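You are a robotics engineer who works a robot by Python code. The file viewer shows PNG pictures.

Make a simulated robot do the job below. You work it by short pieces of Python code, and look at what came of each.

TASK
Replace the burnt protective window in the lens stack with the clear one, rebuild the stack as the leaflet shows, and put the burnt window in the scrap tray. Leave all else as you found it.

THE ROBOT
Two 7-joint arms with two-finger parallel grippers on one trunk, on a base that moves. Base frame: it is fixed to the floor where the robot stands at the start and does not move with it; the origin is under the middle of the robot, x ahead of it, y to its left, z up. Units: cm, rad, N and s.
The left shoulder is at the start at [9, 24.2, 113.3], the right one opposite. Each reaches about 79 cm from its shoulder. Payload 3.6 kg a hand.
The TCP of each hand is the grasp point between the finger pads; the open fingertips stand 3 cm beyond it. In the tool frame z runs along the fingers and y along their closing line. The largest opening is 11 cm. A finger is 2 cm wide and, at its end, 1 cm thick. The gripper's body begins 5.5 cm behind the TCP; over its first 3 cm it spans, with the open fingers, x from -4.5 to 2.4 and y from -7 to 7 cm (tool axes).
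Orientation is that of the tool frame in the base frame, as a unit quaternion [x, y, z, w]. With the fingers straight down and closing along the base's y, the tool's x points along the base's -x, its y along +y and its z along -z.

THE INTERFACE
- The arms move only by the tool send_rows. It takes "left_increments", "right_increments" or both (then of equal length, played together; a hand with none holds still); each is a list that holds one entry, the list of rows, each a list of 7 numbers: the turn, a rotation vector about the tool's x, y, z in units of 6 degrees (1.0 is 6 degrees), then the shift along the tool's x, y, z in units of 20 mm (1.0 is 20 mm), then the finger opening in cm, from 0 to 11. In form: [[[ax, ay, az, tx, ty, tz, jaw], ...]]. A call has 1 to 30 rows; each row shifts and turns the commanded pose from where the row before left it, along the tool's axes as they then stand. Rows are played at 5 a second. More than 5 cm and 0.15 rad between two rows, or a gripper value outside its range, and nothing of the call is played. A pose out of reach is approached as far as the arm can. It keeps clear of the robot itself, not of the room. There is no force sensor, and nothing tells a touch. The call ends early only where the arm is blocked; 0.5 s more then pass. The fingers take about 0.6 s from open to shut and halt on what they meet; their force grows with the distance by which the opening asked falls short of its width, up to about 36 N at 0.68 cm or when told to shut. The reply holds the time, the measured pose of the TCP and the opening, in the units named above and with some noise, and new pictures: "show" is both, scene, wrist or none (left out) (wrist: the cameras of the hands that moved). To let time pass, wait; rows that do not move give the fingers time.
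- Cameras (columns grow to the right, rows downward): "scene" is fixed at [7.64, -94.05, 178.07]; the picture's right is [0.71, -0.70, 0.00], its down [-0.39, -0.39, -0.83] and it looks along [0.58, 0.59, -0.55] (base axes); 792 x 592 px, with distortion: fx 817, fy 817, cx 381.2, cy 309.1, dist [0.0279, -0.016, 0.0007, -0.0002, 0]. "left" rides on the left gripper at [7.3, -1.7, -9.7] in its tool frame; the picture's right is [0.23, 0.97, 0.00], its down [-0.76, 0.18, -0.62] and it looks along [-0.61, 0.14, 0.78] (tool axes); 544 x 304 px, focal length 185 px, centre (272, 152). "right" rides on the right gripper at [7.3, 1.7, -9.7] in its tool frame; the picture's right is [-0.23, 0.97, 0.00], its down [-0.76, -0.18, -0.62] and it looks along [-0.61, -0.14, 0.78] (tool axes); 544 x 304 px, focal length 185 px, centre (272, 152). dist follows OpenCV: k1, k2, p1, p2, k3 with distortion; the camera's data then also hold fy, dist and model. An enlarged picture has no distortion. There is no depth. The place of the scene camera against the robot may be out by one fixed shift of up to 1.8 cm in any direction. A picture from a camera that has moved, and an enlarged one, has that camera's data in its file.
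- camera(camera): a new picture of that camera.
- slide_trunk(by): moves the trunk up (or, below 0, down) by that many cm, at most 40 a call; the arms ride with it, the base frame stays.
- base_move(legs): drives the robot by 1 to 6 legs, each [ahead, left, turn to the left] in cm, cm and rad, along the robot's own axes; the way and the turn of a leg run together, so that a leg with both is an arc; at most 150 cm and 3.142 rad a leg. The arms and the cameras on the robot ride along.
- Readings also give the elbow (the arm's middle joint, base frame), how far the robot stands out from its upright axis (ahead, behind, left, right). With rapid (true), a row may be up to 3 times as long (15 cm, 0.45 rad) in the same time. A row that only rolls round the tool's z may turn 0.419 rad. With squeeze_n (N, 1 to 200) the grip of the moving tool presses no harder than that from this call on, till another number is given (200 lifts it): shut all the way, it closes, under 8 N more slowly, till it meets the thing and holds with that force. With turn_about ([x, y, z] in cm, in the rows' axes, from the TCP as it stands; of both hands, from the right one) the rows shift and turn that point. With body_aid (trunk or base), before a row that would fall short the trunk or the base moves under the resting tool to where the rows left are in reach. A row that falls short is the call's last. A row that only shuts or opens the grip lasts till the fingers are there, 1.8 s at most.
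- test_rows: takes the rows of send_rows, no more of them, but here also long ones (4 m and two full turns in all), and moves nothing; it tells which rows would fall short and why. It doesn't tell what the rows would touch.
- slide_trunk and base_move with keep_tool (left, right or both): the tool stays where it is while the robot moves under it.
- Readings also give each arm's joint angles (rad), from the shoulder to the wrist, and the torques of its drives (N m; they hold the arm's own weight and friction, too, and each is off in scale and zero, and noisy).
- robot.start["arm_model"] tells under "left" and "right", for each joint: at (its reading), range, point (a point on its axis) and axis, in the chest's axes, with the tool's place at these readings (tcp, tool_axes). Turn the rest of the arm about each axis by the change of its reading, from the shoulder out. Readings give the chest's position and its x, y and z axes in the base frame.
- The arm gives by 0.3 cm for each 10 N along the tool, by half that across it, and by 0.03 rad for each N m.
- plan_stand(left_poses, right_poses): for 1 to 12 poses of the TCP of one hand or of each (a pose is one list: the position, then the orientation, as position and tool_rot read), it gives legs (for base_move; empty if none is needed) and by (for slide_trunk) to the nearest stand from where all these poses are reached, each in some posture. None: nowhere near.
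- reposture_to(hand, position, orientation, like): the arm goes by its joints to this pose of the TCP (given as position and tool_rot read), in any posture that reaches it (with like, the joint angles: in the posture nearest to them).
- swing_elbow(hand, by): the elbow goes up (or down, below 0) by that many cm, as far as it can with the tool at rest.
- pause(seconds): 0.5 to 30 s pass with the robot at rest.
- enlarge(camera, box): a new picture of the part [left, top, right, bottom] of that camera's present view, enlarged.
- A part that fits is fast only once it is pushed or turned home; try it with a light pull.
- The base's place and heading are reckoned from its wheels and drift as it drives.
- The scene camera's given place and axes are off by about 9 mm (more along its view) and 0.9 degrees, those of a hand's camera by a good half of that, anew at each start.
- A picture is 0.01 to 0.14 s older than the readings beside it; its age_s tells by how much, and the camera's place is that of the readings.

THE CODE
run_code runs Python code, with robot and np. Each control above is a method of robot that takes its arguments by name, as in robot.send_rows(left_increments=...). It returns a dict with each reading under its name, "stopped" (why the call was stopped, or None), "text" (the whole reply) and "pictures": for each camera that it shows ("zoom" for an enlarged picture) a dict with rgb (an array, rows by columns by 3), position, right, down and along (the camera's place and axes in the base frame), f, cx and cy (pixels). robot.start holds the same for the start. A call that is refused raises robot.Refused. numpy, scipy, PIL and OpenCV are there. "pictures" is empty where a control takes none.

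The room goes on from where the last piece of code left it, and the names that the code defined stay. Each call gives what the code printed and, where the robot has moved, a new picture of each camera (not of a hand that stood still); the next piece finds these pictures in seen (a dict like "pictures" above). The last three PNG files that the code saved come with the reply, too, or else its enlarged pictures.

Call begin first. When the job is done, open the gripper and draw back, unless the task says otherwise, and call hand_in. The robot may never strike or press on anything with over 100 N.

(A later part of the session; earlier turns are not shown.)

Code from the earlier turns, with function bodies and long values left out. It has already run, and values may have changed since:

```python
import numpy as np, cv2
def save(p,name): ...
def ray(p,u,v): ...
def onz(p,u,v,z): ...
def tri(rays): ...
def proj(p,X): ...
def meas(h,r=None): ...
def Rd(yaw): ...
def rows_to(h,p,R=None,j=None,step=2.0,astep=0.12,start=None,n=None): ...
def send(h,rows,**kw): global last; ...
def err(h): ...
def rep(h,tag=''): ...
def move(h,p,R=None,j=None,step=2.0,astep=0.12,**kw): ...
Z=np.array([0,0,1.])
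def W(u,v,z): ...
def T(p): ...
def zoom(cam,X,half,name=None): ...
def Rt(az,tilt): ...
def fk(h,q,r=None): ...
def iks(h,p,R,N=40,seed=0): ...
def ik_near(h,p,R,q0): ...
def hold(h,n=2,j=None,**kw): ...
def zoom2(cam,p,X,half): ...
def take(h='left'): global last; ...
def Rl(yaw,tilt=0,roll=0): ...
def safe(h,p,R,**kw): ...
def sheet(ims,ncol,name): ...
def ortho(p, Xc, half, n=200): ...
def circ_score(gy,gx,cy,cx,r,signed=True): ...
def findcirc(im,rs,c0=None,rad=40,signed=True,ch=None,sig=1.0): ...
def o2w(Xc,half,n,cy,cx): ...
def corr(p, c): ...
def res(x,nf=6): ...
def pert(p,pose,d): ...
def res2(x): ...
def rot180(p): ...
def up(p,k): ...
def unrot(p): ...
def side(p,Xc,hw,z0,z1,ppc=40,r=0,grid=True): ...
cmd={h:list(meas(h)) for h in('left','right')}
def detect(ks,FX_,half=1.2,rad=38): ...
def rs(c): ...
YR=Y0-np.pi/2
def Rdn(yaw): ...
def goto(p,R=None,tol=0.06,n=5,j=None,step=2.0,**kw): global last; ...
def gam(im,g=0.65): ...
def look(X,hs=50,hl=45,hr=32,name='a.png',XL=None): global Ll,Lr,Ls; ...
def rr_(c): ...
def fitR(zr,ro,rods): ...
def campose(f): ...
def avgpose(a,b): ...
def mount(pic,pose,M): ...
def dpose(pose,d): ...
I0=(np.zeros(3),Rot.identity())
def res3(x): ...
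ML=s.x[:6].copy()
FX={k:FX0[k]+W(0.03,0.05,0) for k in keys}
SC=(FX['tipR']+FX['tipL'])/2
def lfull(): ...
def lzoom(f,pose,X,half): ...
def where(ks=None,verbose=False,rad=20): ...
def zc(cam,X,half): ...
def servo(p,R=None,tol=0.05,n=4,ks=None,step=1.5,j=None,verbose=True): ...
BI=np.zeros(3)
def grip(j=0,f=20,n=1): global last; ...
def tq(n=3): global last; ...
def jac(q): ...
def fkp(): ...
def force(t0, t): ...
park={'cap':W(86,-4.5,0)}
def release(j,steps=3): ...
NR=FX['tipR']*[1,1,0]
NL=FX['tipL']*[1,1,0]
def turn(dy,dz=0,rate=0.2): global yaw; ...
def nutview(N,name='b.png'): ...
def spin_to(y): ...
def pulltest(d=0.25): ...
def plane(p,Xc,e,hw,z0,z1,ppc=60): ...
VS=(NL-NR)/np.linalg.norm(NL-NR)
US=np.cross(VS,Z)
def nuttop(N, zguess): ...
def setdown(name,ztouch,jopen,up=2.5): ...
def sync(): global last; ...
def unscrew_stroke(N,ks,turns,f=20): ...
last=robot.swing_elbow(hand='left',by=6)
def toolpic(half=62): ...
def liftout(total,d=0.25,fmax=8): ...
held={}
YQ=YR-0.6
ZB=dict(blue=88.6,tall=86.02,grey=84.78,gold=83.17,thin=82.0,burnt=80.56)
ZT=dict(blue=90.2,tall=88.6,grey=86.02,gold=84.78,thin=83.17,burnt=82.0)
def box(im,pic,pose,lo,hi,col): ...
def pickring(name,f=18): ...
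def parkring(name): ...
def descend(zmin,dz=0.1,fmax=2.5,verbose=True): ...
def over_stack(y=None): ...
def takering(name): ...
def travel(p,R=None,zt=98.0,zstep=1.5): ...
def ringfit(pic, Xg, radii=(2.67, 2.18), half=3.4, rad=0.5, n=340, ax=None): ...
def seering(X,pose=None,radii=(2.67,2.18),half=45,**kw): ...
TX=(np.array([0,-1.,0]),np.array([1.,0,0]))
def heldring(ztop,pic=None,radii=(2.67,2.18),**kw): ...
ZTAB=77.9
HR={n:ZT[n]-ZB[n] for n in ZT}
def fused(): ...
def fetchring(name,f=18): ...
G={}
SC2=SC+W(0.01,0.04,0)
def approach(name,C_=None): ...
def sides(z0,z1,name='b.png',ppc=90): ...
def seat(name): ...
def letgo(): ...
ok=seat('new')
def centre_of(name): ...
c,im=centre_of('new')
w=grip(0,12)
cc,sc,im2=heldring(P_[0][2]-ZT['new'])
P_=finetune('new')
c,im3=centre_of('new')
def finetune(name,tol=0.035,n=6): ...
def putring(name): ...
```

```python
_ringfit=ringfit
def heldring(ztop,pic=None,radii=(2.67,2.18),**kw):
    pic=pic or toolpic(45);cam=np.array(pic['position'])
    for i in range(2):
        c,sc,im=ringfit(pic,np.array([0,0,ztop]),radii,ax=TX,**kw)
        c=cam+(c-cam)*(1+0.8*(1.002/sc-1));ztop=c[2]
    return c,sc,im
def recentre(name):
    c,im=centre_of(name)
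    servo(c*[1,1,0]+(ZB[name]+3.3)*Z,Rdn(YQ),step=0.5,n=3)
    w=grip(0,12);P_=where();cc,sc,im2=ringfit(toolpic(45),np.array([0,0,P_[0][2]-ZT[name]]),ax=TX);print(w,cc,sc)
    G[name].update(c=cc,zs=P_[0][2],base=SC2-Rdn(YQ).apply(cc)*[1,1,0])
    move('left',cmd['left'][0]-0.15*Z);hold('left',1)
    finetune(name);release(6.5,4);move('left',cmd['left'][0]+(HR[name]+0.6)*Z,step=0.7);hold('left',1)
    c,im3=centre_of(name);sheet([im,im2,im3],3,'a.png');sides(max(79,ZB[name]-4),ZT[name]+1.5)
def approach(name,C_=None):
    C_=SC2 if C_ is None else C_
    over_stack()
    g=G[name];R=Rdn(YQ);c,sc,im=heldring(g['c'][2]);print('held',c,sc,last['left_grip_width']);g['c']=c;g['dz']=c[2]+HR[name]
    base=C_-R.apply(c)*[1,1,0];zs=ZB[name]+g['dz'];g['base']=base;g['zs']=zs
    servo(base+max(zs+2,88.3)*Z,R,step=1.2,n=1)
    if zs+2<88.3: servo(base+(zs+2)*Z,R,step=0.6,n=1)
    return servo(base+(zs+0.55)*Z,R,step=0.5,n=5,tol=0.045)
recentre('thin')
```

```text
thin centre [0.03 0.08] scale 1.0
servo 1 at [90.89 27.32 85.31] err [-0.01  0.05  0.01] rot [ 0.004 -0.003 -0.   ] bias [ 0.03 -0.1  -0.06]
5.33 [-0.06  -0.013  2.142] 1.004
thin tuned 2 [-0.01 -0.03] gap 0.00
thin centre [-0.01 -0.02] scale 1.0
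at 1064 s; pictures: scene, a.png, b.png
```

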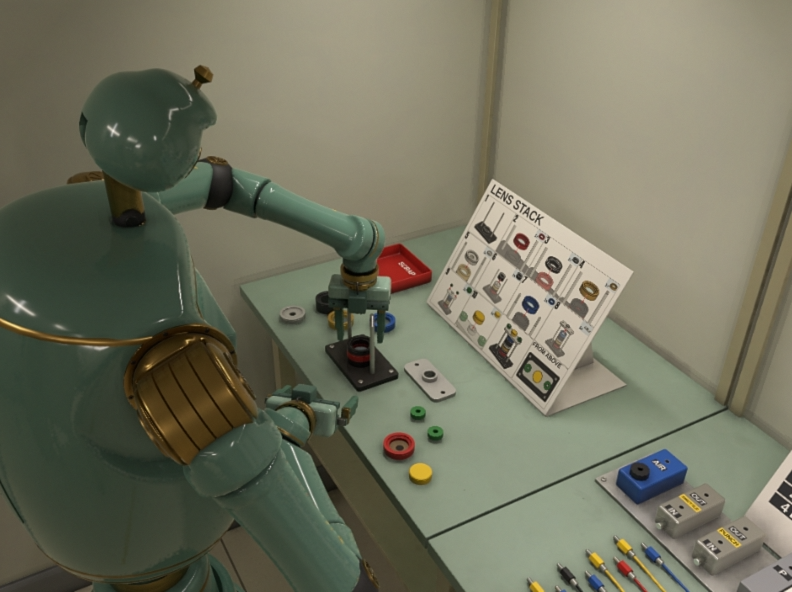

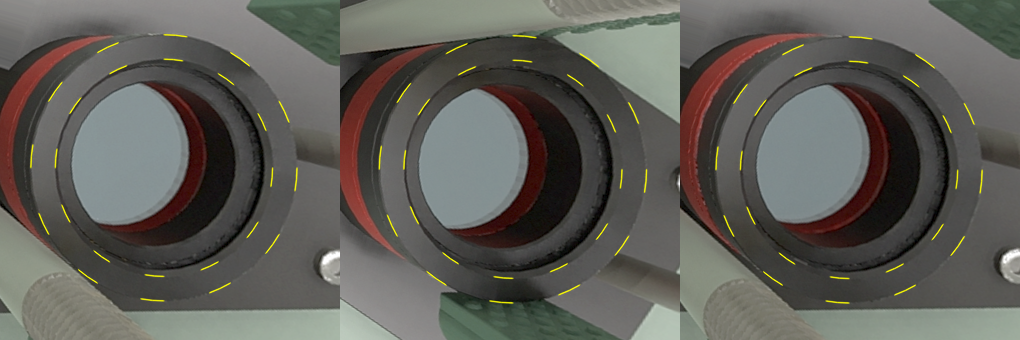

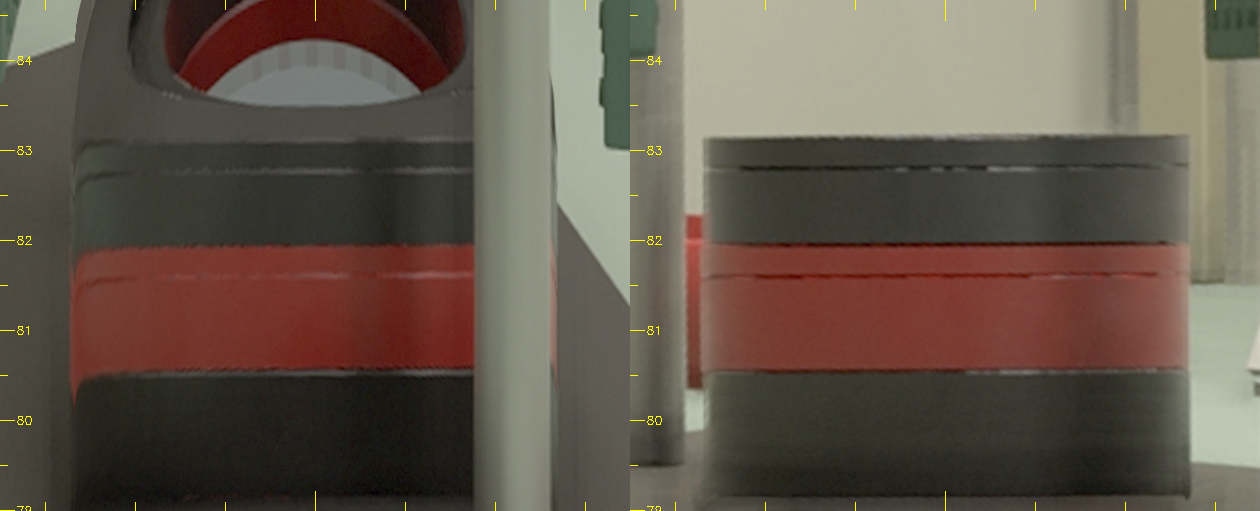

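```python
name='gold'
over_stack(YR);hold('left',2,j=6.5)
travel(park[name]+85.5*Z+BI)
ims=fetchring(name);approach(name);ims.append(heldring(G[name]['c'][2])[2])
sheet(ims,5,'a.png');sides(80,86.5)
```

```text
gold off [-0.03 -0.11 -0.  ] scale 1.004 z 84.2
gold off [-0.01 -0.09 -0.  ] scale 1.0 z 81.49
gold off [ 0.02  0.1  -0.  ] scale 1.0 z 81.44
w 5.36 held [-0.005 -0.003  1.637] scale 1.008
held [ 0.031 -0.015  1.599] 1.004 5.36
servo 1 at [90.83 27.05 88.36] err [-0.04 -0.1  -0.02] rot [ 0.002 -0.002 -0.001] bias [0.11 0.02 0.14]
servo 5 at [90.81 27.17 86.93] err [-0.05  0.02 -0.  ] rot [ 0.002 -0.002 -0.   ] bias [ 0.1  -0.07  0.11]
at 1103 s; pictures: scene, left, a.png, b.png
```

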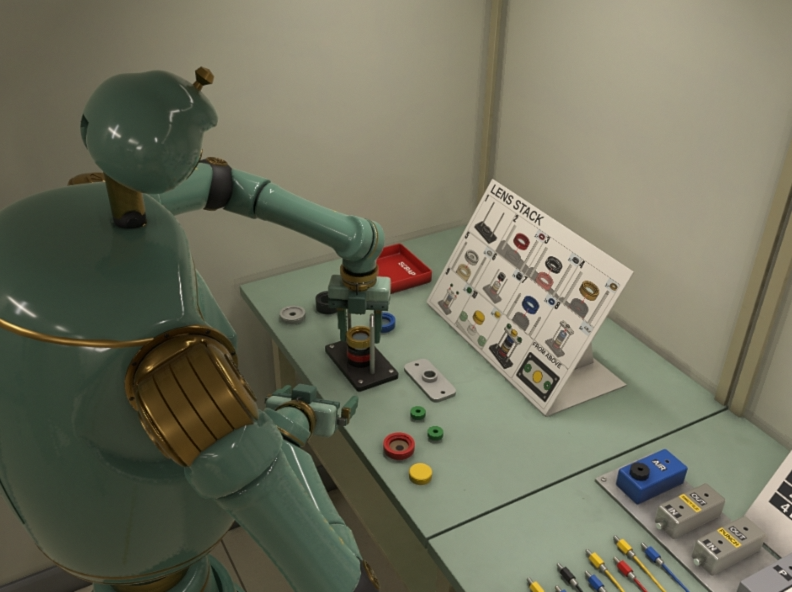

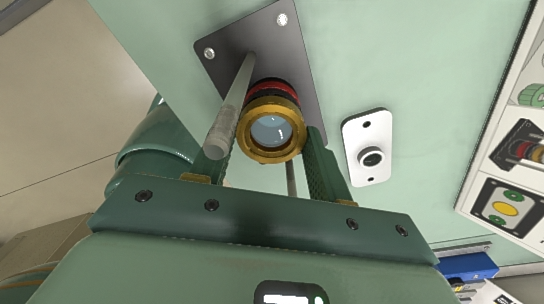

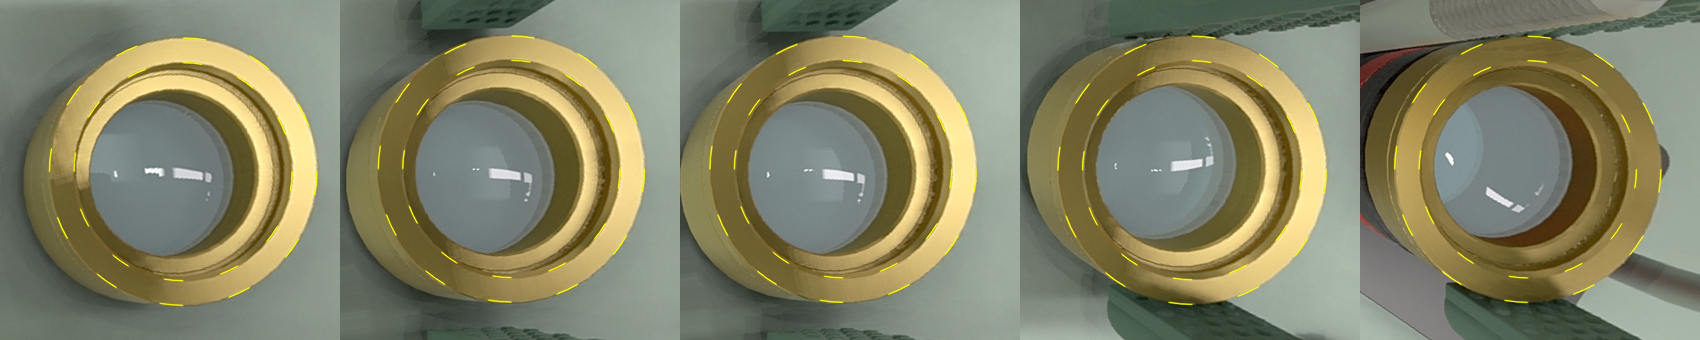

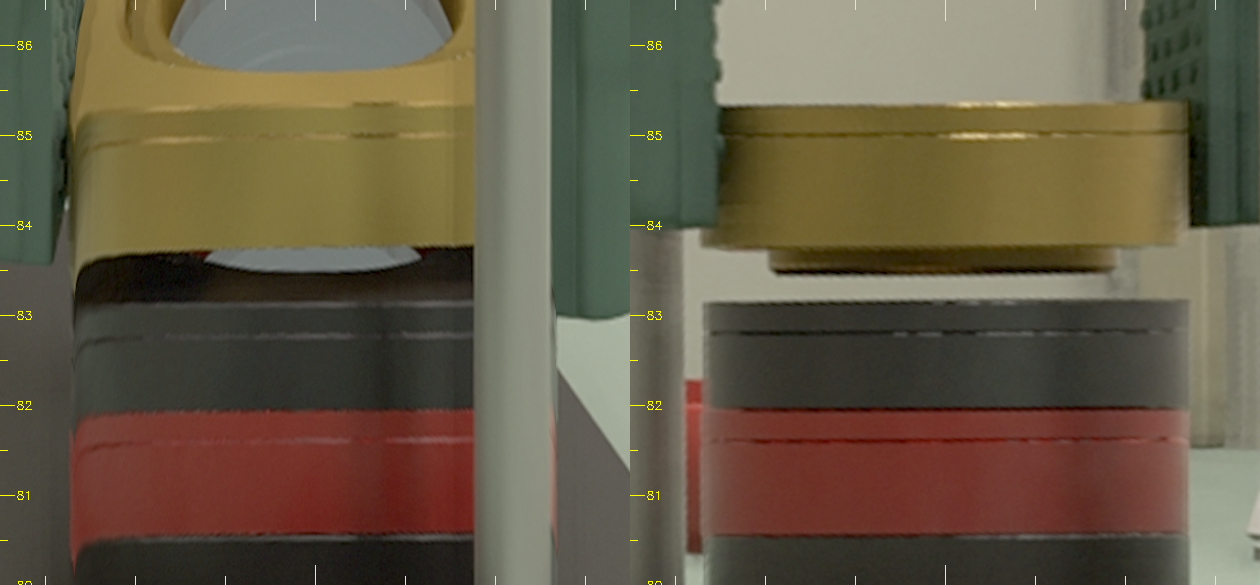

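```python
ok=seat('gold')
if ok:
    finetune('gold');release(6.5,4);move('left',cmd['left'][0]+(HR['gold']+0.6)*Z,step=0.7);hold('left',1)
    c,im=centre_of('gold');sides(80,86.5,'c.png')
    if np.linalg.norm((c-SC2)[:2])<0.09: print(putring('grey'))
```

```text
86.73 lag -0.05 F [ 0.  -0.3  0.1] | 86.63 lag -0.07 F [ 0.2 -0.1  0.3] | 86.53 lag -0.03 F [-0.2  0.   0.4] | 86.43 lag -0.11 F [ 0.1 -0.1 -0. ] | 86.33 lag -0.01 F [ 0.7 -0.2  0.5] | 86.23 lag 0.06 F [-0.2  1.3  4. ]
gold hit True z above seat -0.05 xy [-0.05 -0.07]
gold tuned 2 [-0.    0.01] gap 0.04
gold centre [-0.06  0.04] scale 1.004
grey off [ 0.16  0.13 -0.  ] scale 1.004 z 84.17
grey off [-0.06  0.01 -0.  ] scale 1.016 z 81.67
grey off [ 0.03  0.08 -0.  ] scale 1.008 z 81.65
w 5.32 held [ 0.073 -0.021  2.13 ] scale 1.004
held [ 0.036 -0.016  2.169] 1.0 5.32
servo 1 at [90.87 27.06 90.2 ] err [ 0.02 -0.09  0.01] rot [ 0.006 -0.002  0.002] bias [ 0.16 -0.14  0.05]
servo 0 at [90.88 27.16 88.73] err [ 0.02  0.01 -0.01] rot [ 0.006 -0.002  0.003] bias [ 0.14 -0.16  0.07]
88.53 lag -0.00 F [-0.3  0.5  0.5] | 88.43 lag -0.00 F [ 0.1  0.1 -0.2] | 88.33 lag 0.03 F [0.2 0.2 0.1] | 88.23 lag 0.06 F [ 0.2  0.4 -0.5] | 88.13 lag 0.01 F [ 1.5 -0.4  2.9] | 88.03 lag 0.11 F [-0.9  0.4  5. ]
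grey hit True z above seat 0.00 xy [ 0.07 -0.04]
grey tuned 5 [ 0.04 -0.04] gap 0.06
grey centre [0.02 0.  ] scale 1.0
True
at 1169 s; pictures: scene, left, c.png, a.png, b.png
```

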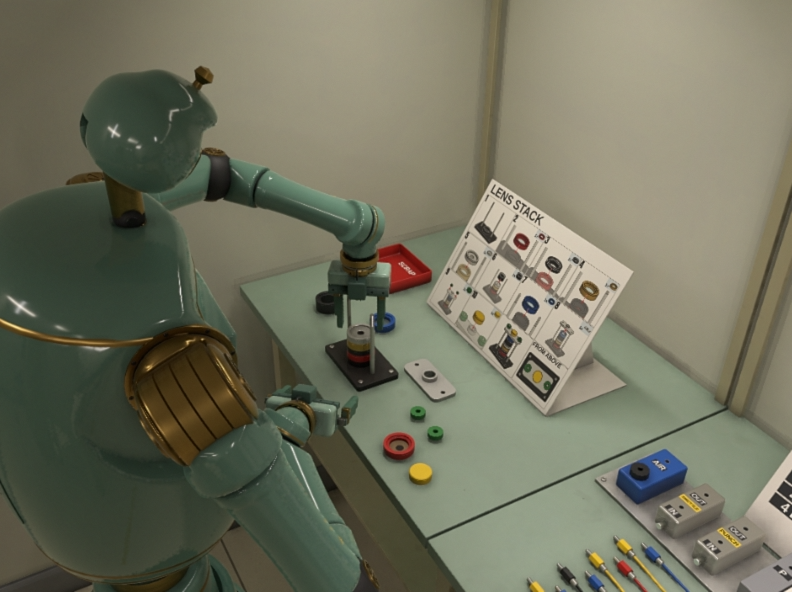

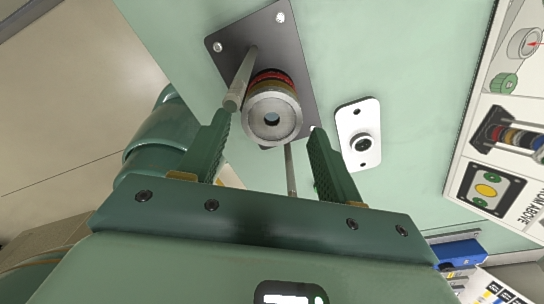

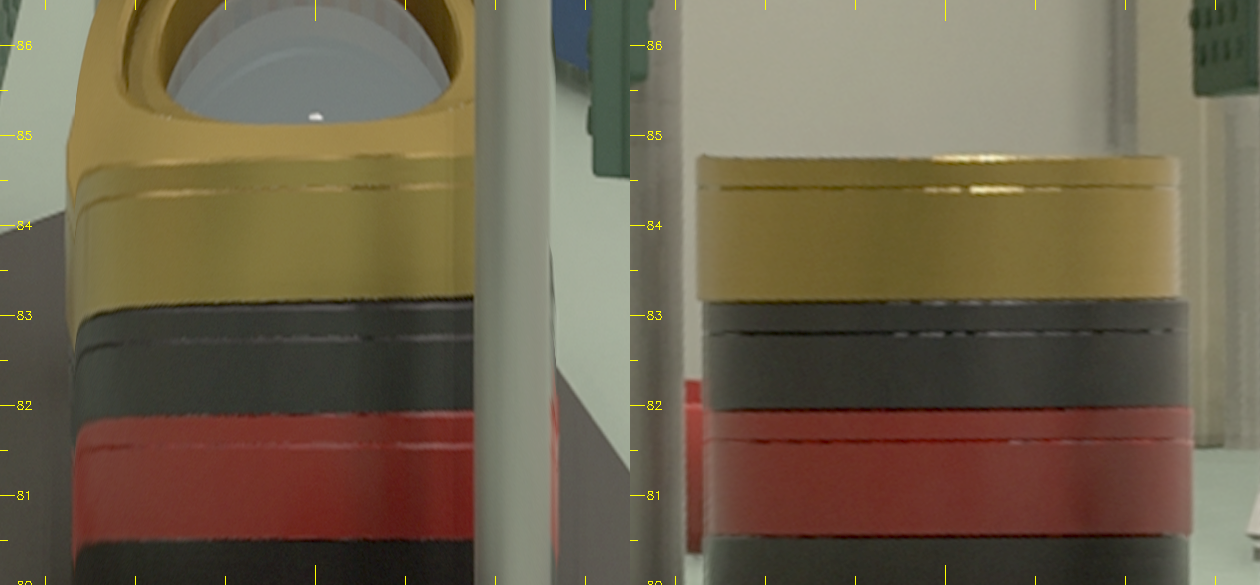

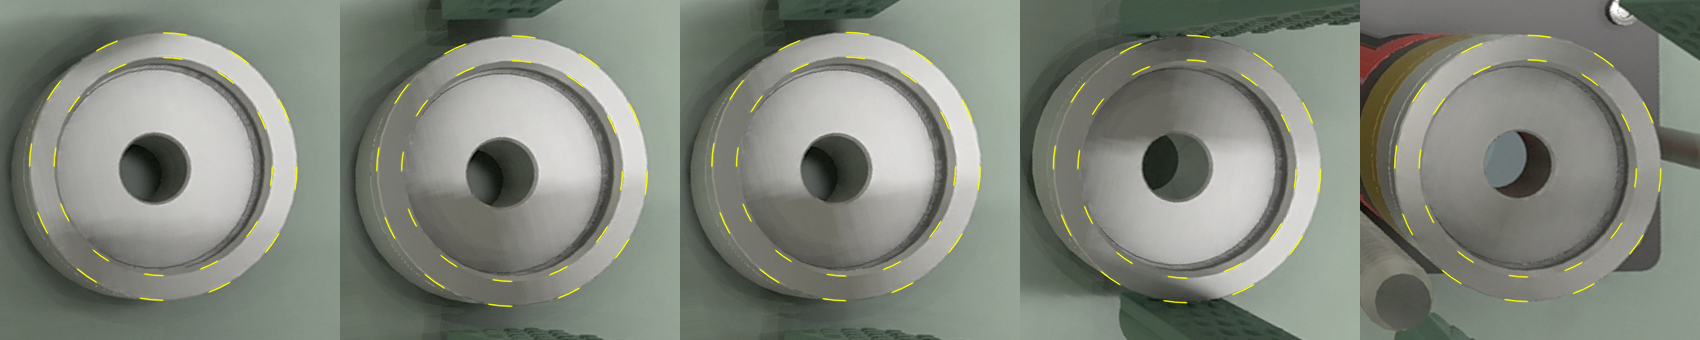

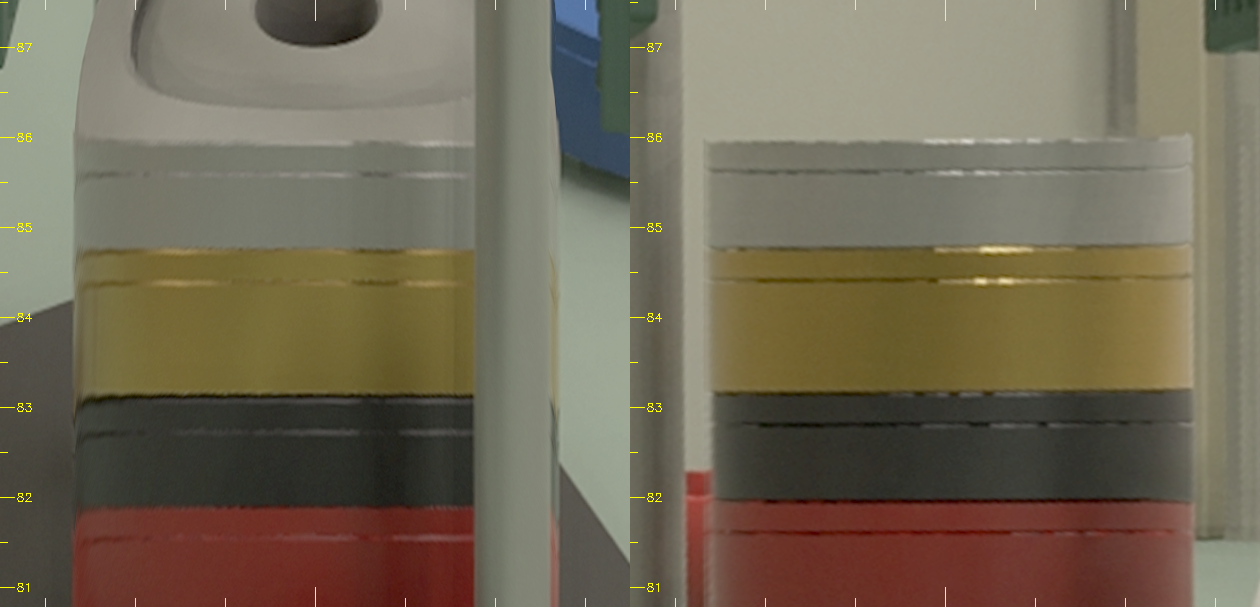

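```python
print(putring('tall'))
```

```text
tall off [ 0.05  0.07 -0.  ] scale 1.004 z 85.1
tall off [-0.   -0.04 -0.  ] scale 1.004 z 81.43
tall off [ 0.   -0.04 -0.  ] scale 1.004 z 81.42
w 5.37 held [-0.005 -0.009  0.527] scale 1.004
held [ 0.006 -0.016  0.527] 1.0 5.37
servo 1 at [90.91 27.13 91.17] err [ 0.04 -0.04  0.04] rot [ 0.002 -0.001  0.002] bias [ 0.08 -0.03  0.18]
servo 2 at [90.92 27.18 89.7 ] err [0.04 0.01 0.02] rot [ 0.003 -0.001  0.002] bias [-0.05 -0.03  0.26]
89.50 lag 0.02 F [-0.1  0.  -0.8] | 89.40 lag 0.02 F [ 0.  -0.3 -0. ] | 89.30 lag -0.01 F [-0.2  0.2 -0.3] | 89.20 lag -0.15 F [ 0.3 -0.2 -0.3] | 89.10 lag -0.12 F [-0.5  0.  -0.1] | 89.00 lag -0.03 F [-0.1  0.3  1.6] | 88.90 lag 0.03 F [-1.2  0.4  5. ]
tall hit True z above seat -0.01 xy [-0.04  0.06]
tall tuned 5 [-0.08 -0.03] gap 0.02
tall centre [-0.05 -0.  ] scale 1.0
True
at 1221 s; pictures: scene, left, a.png, b.png
```

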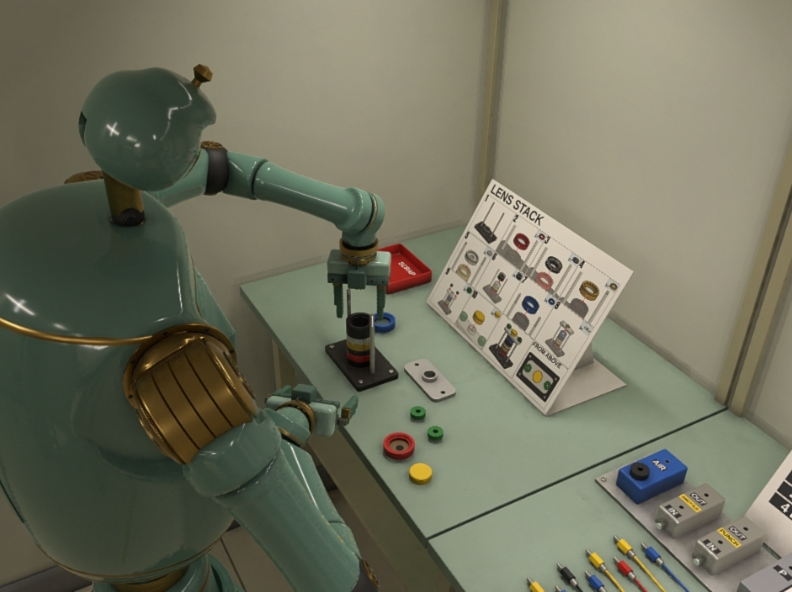

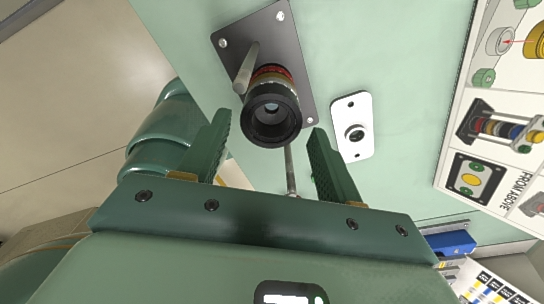

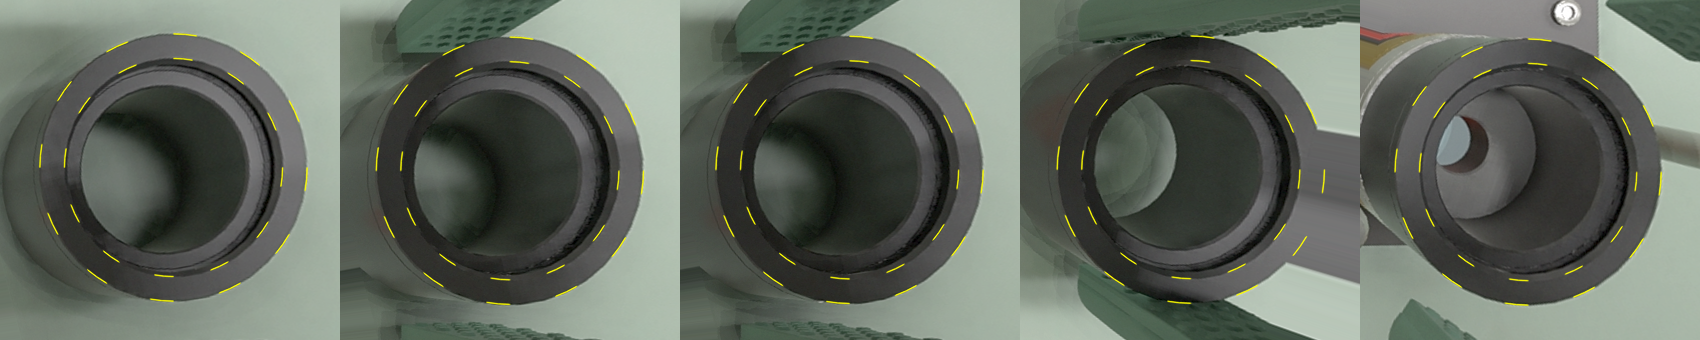

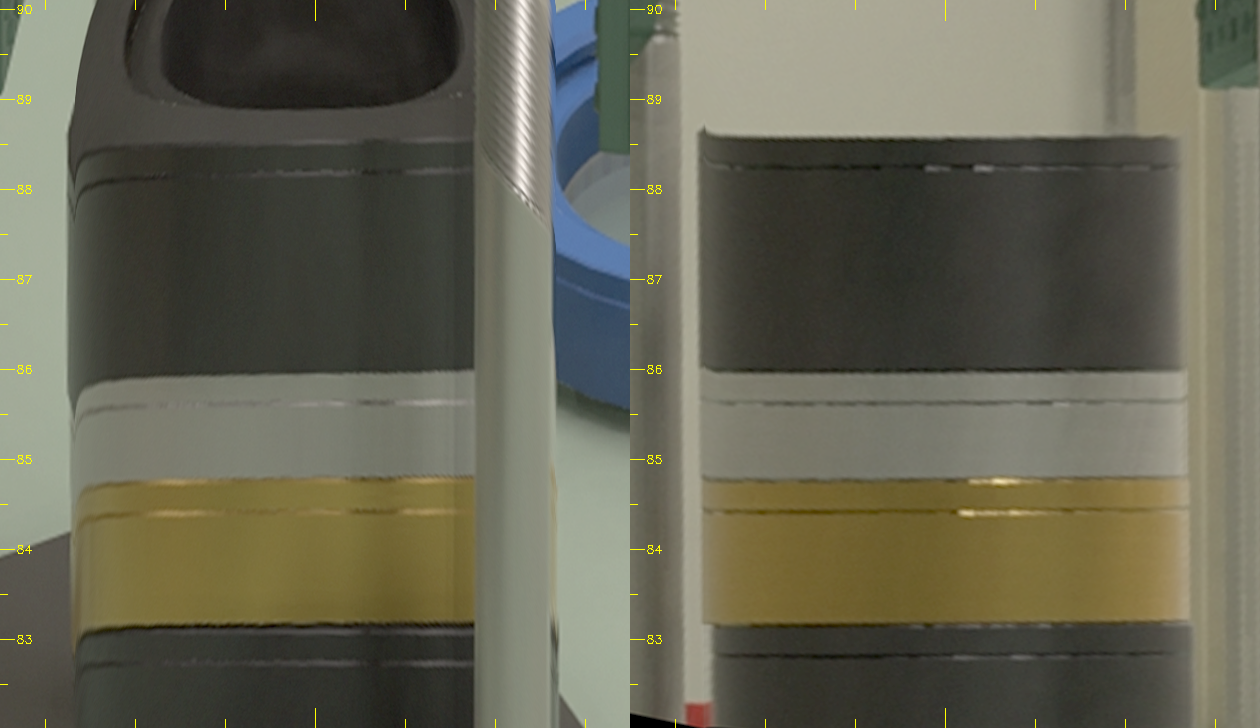

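```python
print(putring('blue'))
a=zc('scene',SC+85*Z,45);b=zc('right',SC+85*Z,48)
sheet([side(a,SC,3.2,78,92,70,2.67),side(b,SC,3.2,78,92,70,2.67)],2,'b.png')
```

```text
blue off [ 0.12  0.07 -0.  ] scale 1.004 z 84.06
blue off [ 0.03 -0.05 -0.  ] scale 1.008 z 81.59
blue off [ 0.03 -0.07 -0.  ] scale 1.012 z 81.62
w 5.34 held [-0.043 -0.004  1.788] scale 0.996
held [ 0.031 -0.015  1.712] 1.004 5.34
servo 1 at [90.84 27.14 93.91] err [-0.03 -0.02 -0.  ] rot [ 0.003  0.002 -0.001] bias [ 0.02 -0.07  0.14]
servo 4 at [90.84 27.17 92.48] err [-0.02  0.02  0.01] rot [ 0.003  0.003 -0.   ] bias [ 0.04 -0.09  0.15]
92.28 lag -0.07 F [-0.2 -0.2 -0.2] | 92.18 lag -0.06 F [-0.1  0.2 -0.4] | 92.08 lag -0.08 F [-0.2  0.   0.3] | 91.98 lag -0.18 F [ 0.  -0.2 -0.9] | 91.88 lag -0.05 F [-0.8  0.   1.5] | 91.78 lag -0.01 F [-0.   1.1  2.6] | 91.68 lag 0.16 F [-0.6  0.6  4.2]
blue hit True z above seat -0.01 xy [-0.04 -0.02]
blue tuned 0 [ 0.   -0.02] gap 0.03
blue centre [-0.01  0.  ] scale 1.0
True
at 1270 s; pictures: scene, left, a.png, b.png
```

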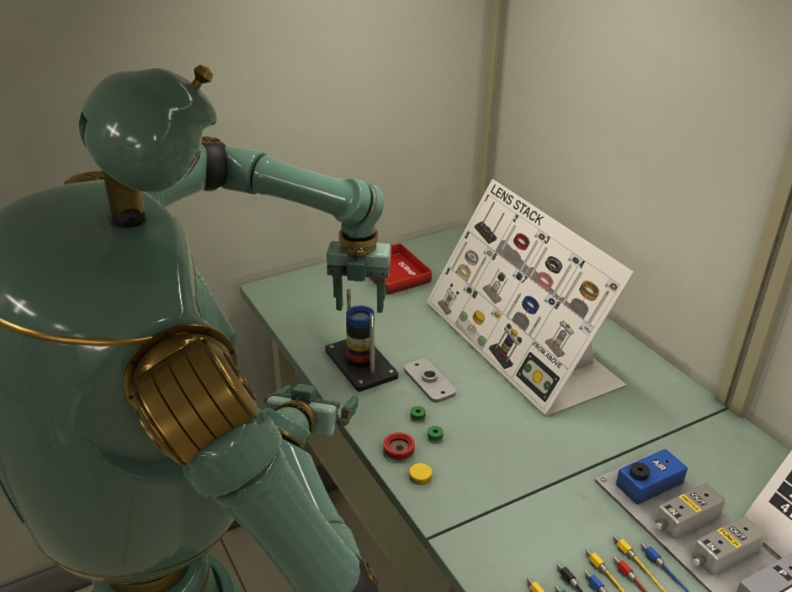

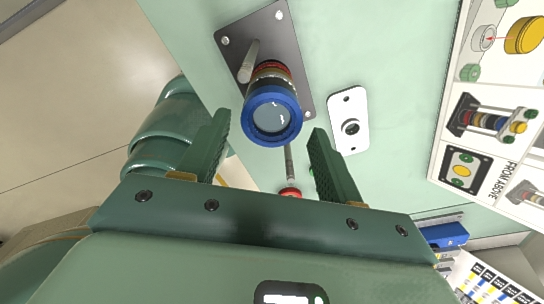

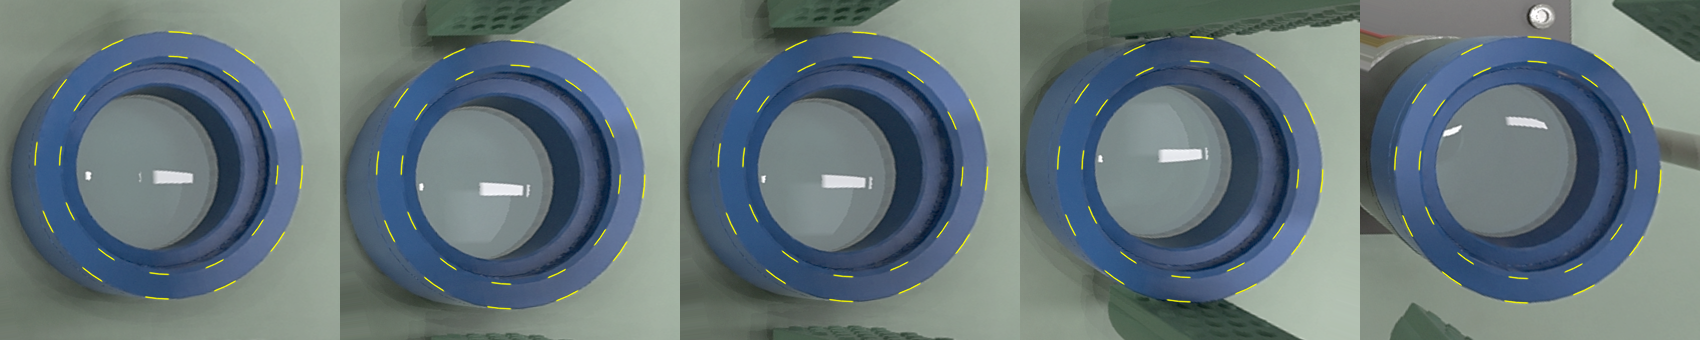

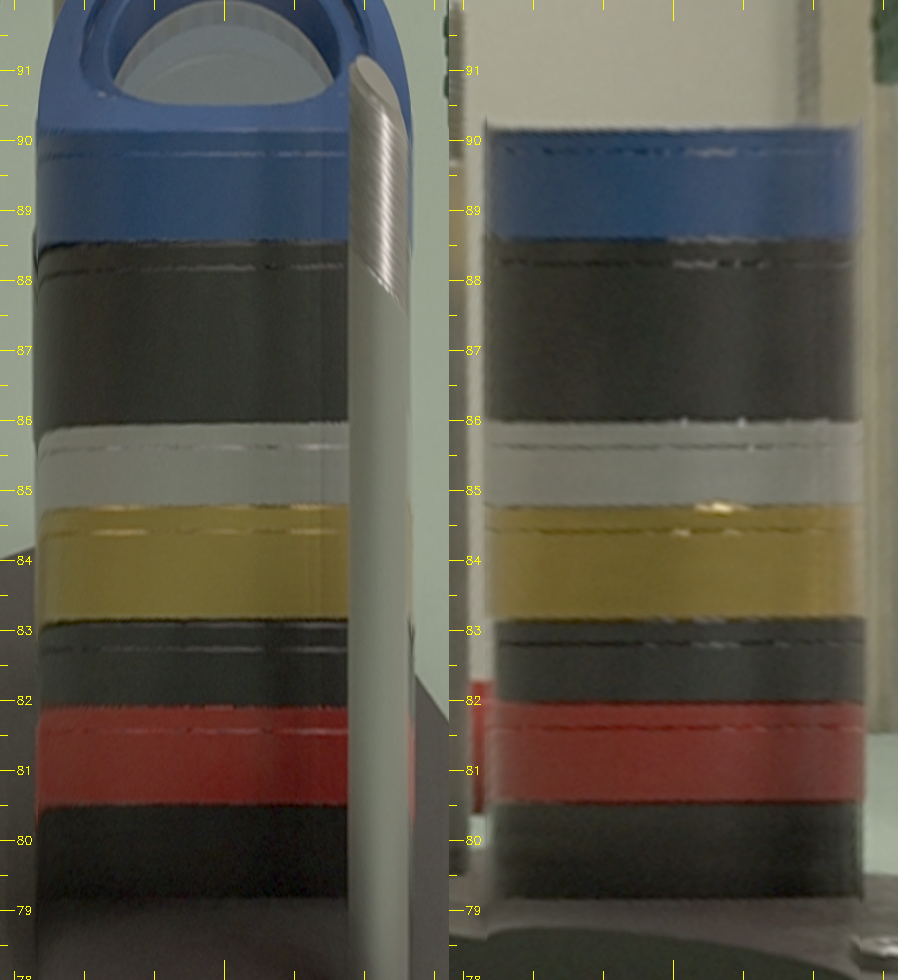

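```python
def holes_tool(zt):
    f=robot.camera(camera='left')['pictures']['left'];f=mount(f,I0,ML);out=[];ims=[]
    for x in (4.81,-4.81):
        X=np.array([x,0,zt]);z_=mount(zoom2('left',f,X,26),I0,ML)
        c,sc,im=ringfit(z_,X,radii=(0.45,),half=1.2,rad=0.45,n=200,ax=TX);out.append(c);ims.append(im)
    return np.array(out),ims
over_stack(YR);hold('left',2,j=6.5)
travel(park['plate']+84*Z+BI);ims=[]
zg=ZTAB+3.18
for zz in (83.6,zg,zg):
    move('left',np.array([cmd['left'][0][0],cmd['left'][0][1],zz+BI[2]]),step=0.8);hold('left',3)
    pose=fused();H,im=holes_tool(pose[0][2]-ZTAB-0.87);ims+=im
    mid=H.mean(0);ang=np.arctan2(H[0,1]-H[1,1],H[0,0]-H[1,0]);print(pose[0][2],H.round(3).tolist(),'len',np.linalg.norm(H[0]-H[1]),'ang',ang)
    d=pose[1].apply(mid)*[1,1,0]
    if np.linalg.norm(d)>0.8: raise RuntimeError('off')
    if np.linalg.norm(d)>0.05: move('left',cmd['left'][0]+d);hold('left',2)
w=grip(0,25);move('left',cmd['left'][0]+1.5*Z,step=0.5);hold('left',2)
H,im=holes_tool(2.32);ims+=im;print(w,H,np.linalg.norm(H[0]-H[1]))
sheet(ims,8,'a.png')
sheet([gam(held['plate']['pic2']['rgb']),gam(toolpic()['rgb'])],2,'b.png')
```

```text
83.67975221079212 [[4.949, 0.028, 4.91], [-4.704, 0.042, 4.91]] len 9.652573663475978 ang -0.0014993273023211522
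81.06807893507283 [[4.866, -0.001, 2.298], [-4.794, 0.02, 2.298]] len 9.65982338783398 ang -0.0022473041291454746
81.06796159542611 [[4.858, 0.002, 2.298], [-4.801, 0.017, 2.298]] len 9.659809836253192 ang -0.0014982041539658819
5.36 [[ 4.851  0.002  2.32 ]
 [-4.787  0.009  2.32 ]] 9.638093168686668
at 1286 s; pictures: scene, left, a.png, b.png
```

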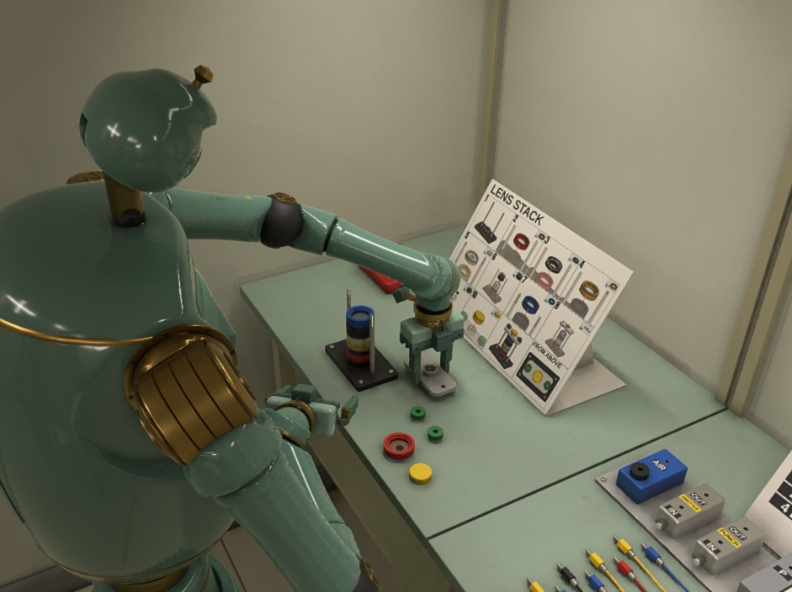

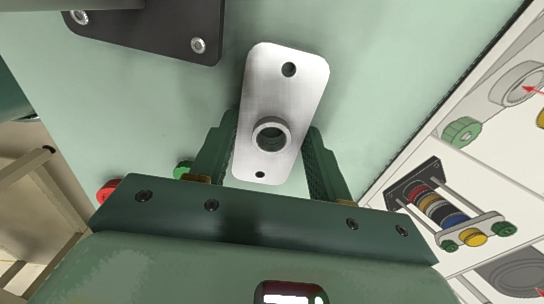

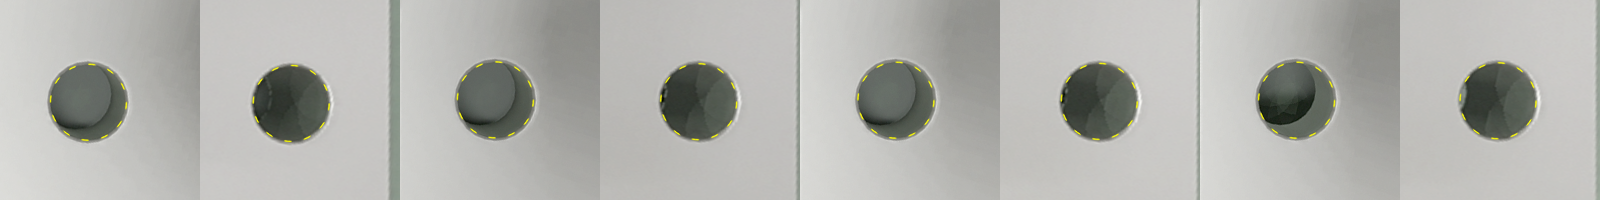

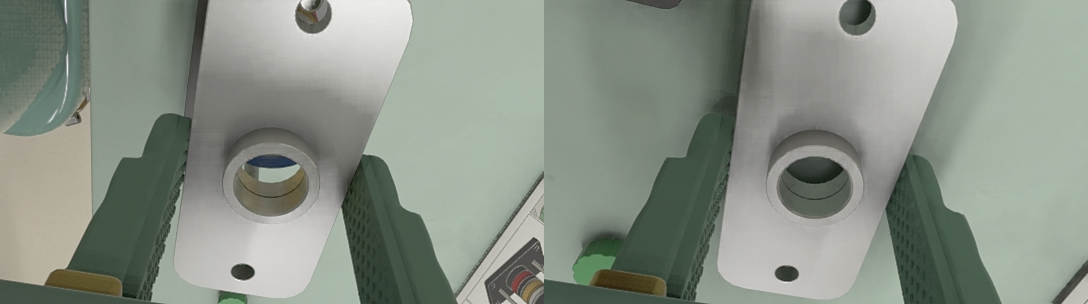

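```python
travel(SC+98.5*Z+BI,zt=98.5);move('left',cmd['left'][0],Rdn(YR))
mid=H.mean(0);baseP=SC-Rdn(YR).apply(mid)*[1,1,0]
P_=servo(baseP+96.3*Z,Rdn(YR),step=0.6,n=5,tol=0.04,ks=['FL','BL','FR','BR']);where(['FL','BL','FR','BR'],verbose=True)
look(SC+93*Z,hs=30,hl=26,hr=26,XL=FX['tipL'],name='a.png')
sheet([side(Lr,NR,1.5,91,95,120),side(Lr,NL,1.5,91,95,120),side(Ls,NR,1.5,91,95,120),side(Ls,NL,1.5,91,95,120)],4,'b.png')
```

```text
servo 1 at [90.83 27.13 96.34] err [-0.02  0.01  0.04] rot [-0.    -0.001 -0.003] bias [ 0.22 -0.13  0.13]
['FL', 'BL'] [ 0.049  0.048 -0.001  0.    -0.    -0.   ] [ 0.2 -0.2  0.1 -0. ]
at 1295 s; pictures: scene, left, a.png, b.png
```

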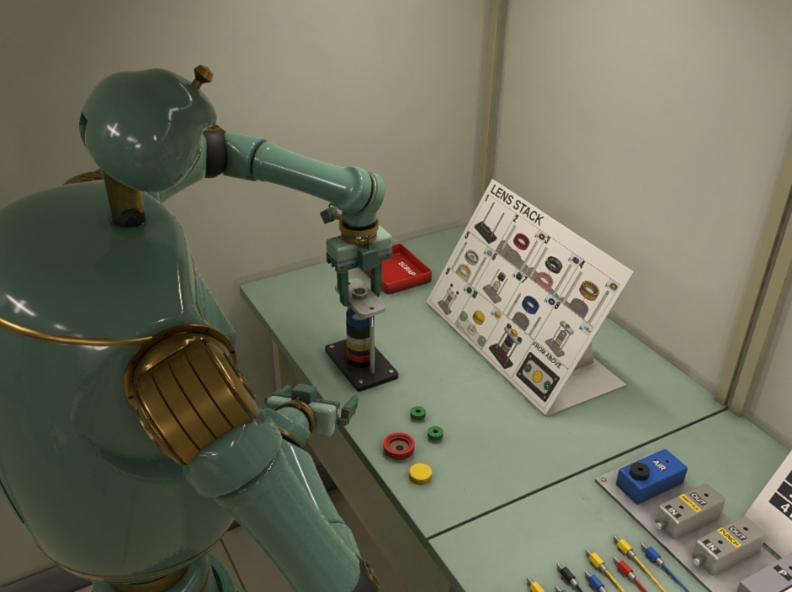

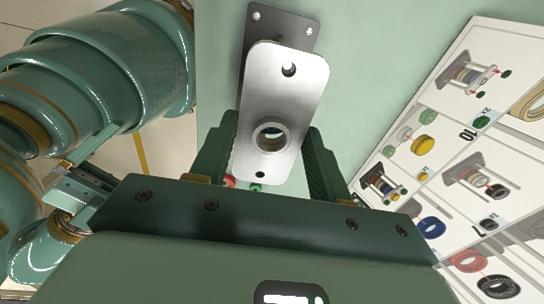

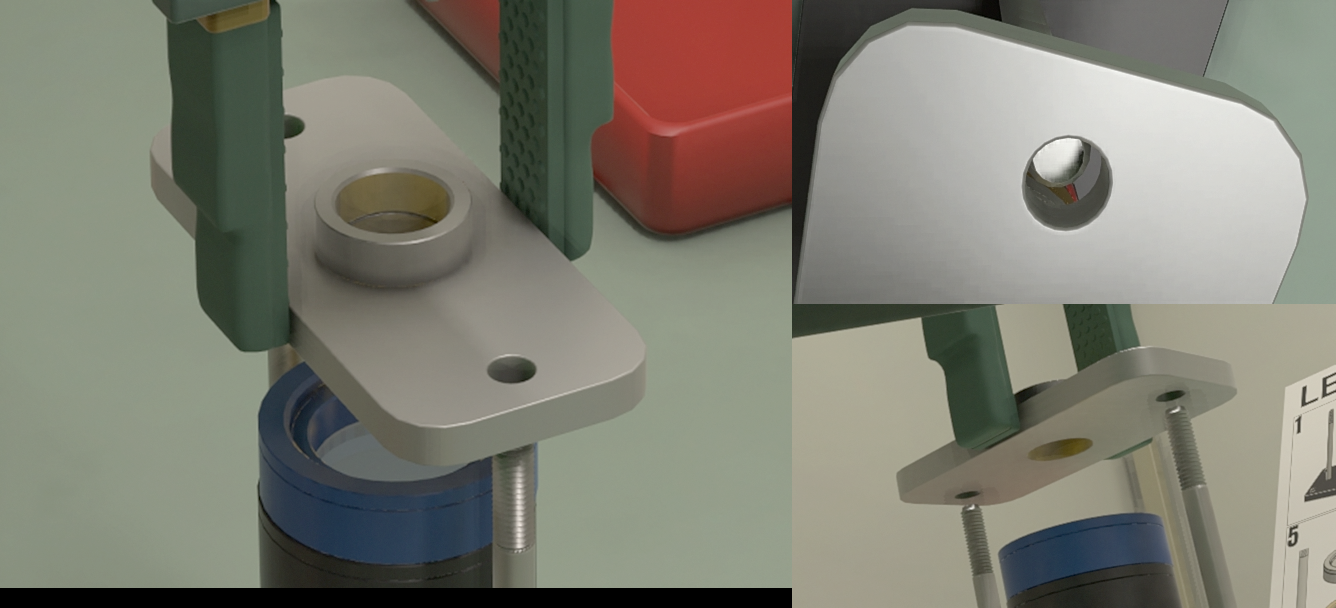

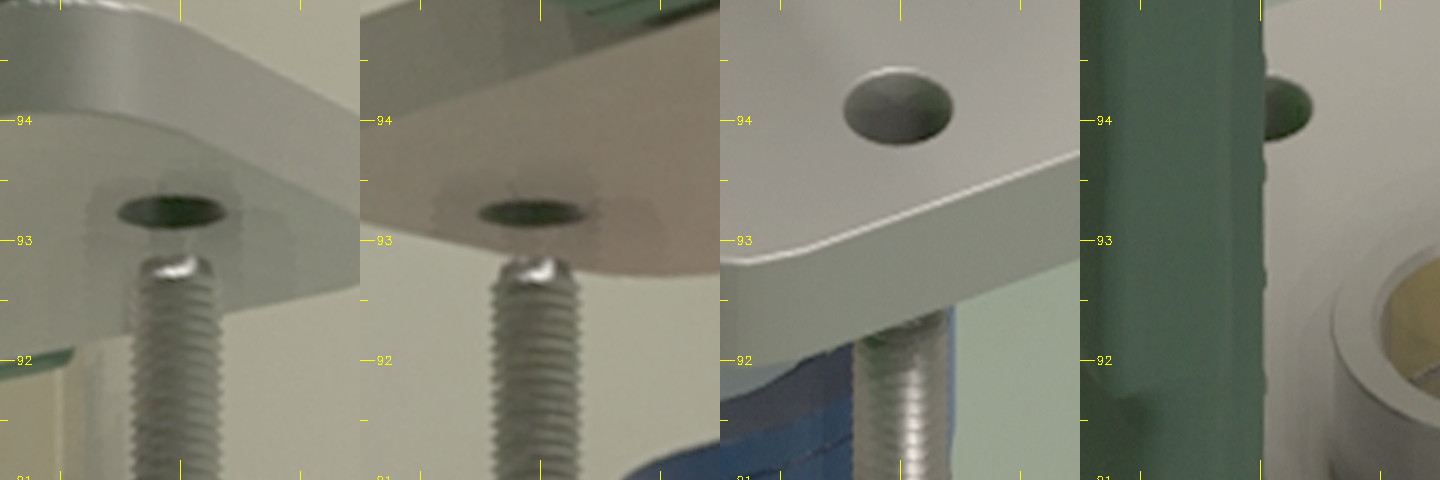

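```python
hit=descend(93.1,0.15,fmax=4.0,verbose=2);P_=where();print(hit,T(P_[0]))
if hit and P_[0][2]<93.55:
    move('left',cmd['left'][0]+0.1*Z);hold('left',1);release(6.5,4);move('left',cmd['left'][0]+4*Z,step=0.8);hold('left',1)
look(SC+91*Z,hs=32,hl=60,hr=30,name='a.png')
sheet([plane(p,SC-2.68*US,-VS,8,88,93,75) for p in (Lr,Ls)],1,'b.png')
```

```text
96.04 lag -0.01 F [ 0.2 -0.2 -0.8] | 95.89 lag 0.04 F [ 0.4 -0.3 -0.7] | 95.74 lag -0.02 F [ 0.3 -0.3 -0.4] | 95.59 lag 0.04 F [-1.  -0.3 -0.1] | 95.44 lag 0.15 F [-1.  -0.  -0.3] | 95.29 lag 0.05 F [-1.3 -0.1  0.7] | 95.14 lag 0.07 F [-1.  -0.4 -1.2] | 94.99 lag 0.13 F [-1.3 -0.1  0.3] | 94.84 lag 0.06 F [ 0.5  0.  -0.6] | 94.69 lag -0.01 F [ 0.7 -0.3 -1.1] | 94.54 lag 0.06 F [-1.7  0.4  0.2] | 94.39 lag 0.04 F [-1.2 -0.6 -0.5] | 94.24 lag 0.05 F [-1.5 -0.1  0.6] | 94.09 lag 0.12 F [-1.4 -0.4  0. ] | 93.94 lag 0.13 F [-1.3 -0.2 -0.8] | 93.79 lag 0.11 F [-1.3 -0.2  0.6] | 93.64 lag 0.10 F [-1.5 -0.4 -0.3] | 93.49 lag 0.07 F [-1.3  0.  -0. ] | 93.34 lag 0.09 F [-1.1 -0.3  0.3] | 93.19 lag 0.21 F [-1.5  0.1  4.9]
True [90.91 27.09 93.31]
at 1323 s; pictures: scene, left, a.png, b.png
```

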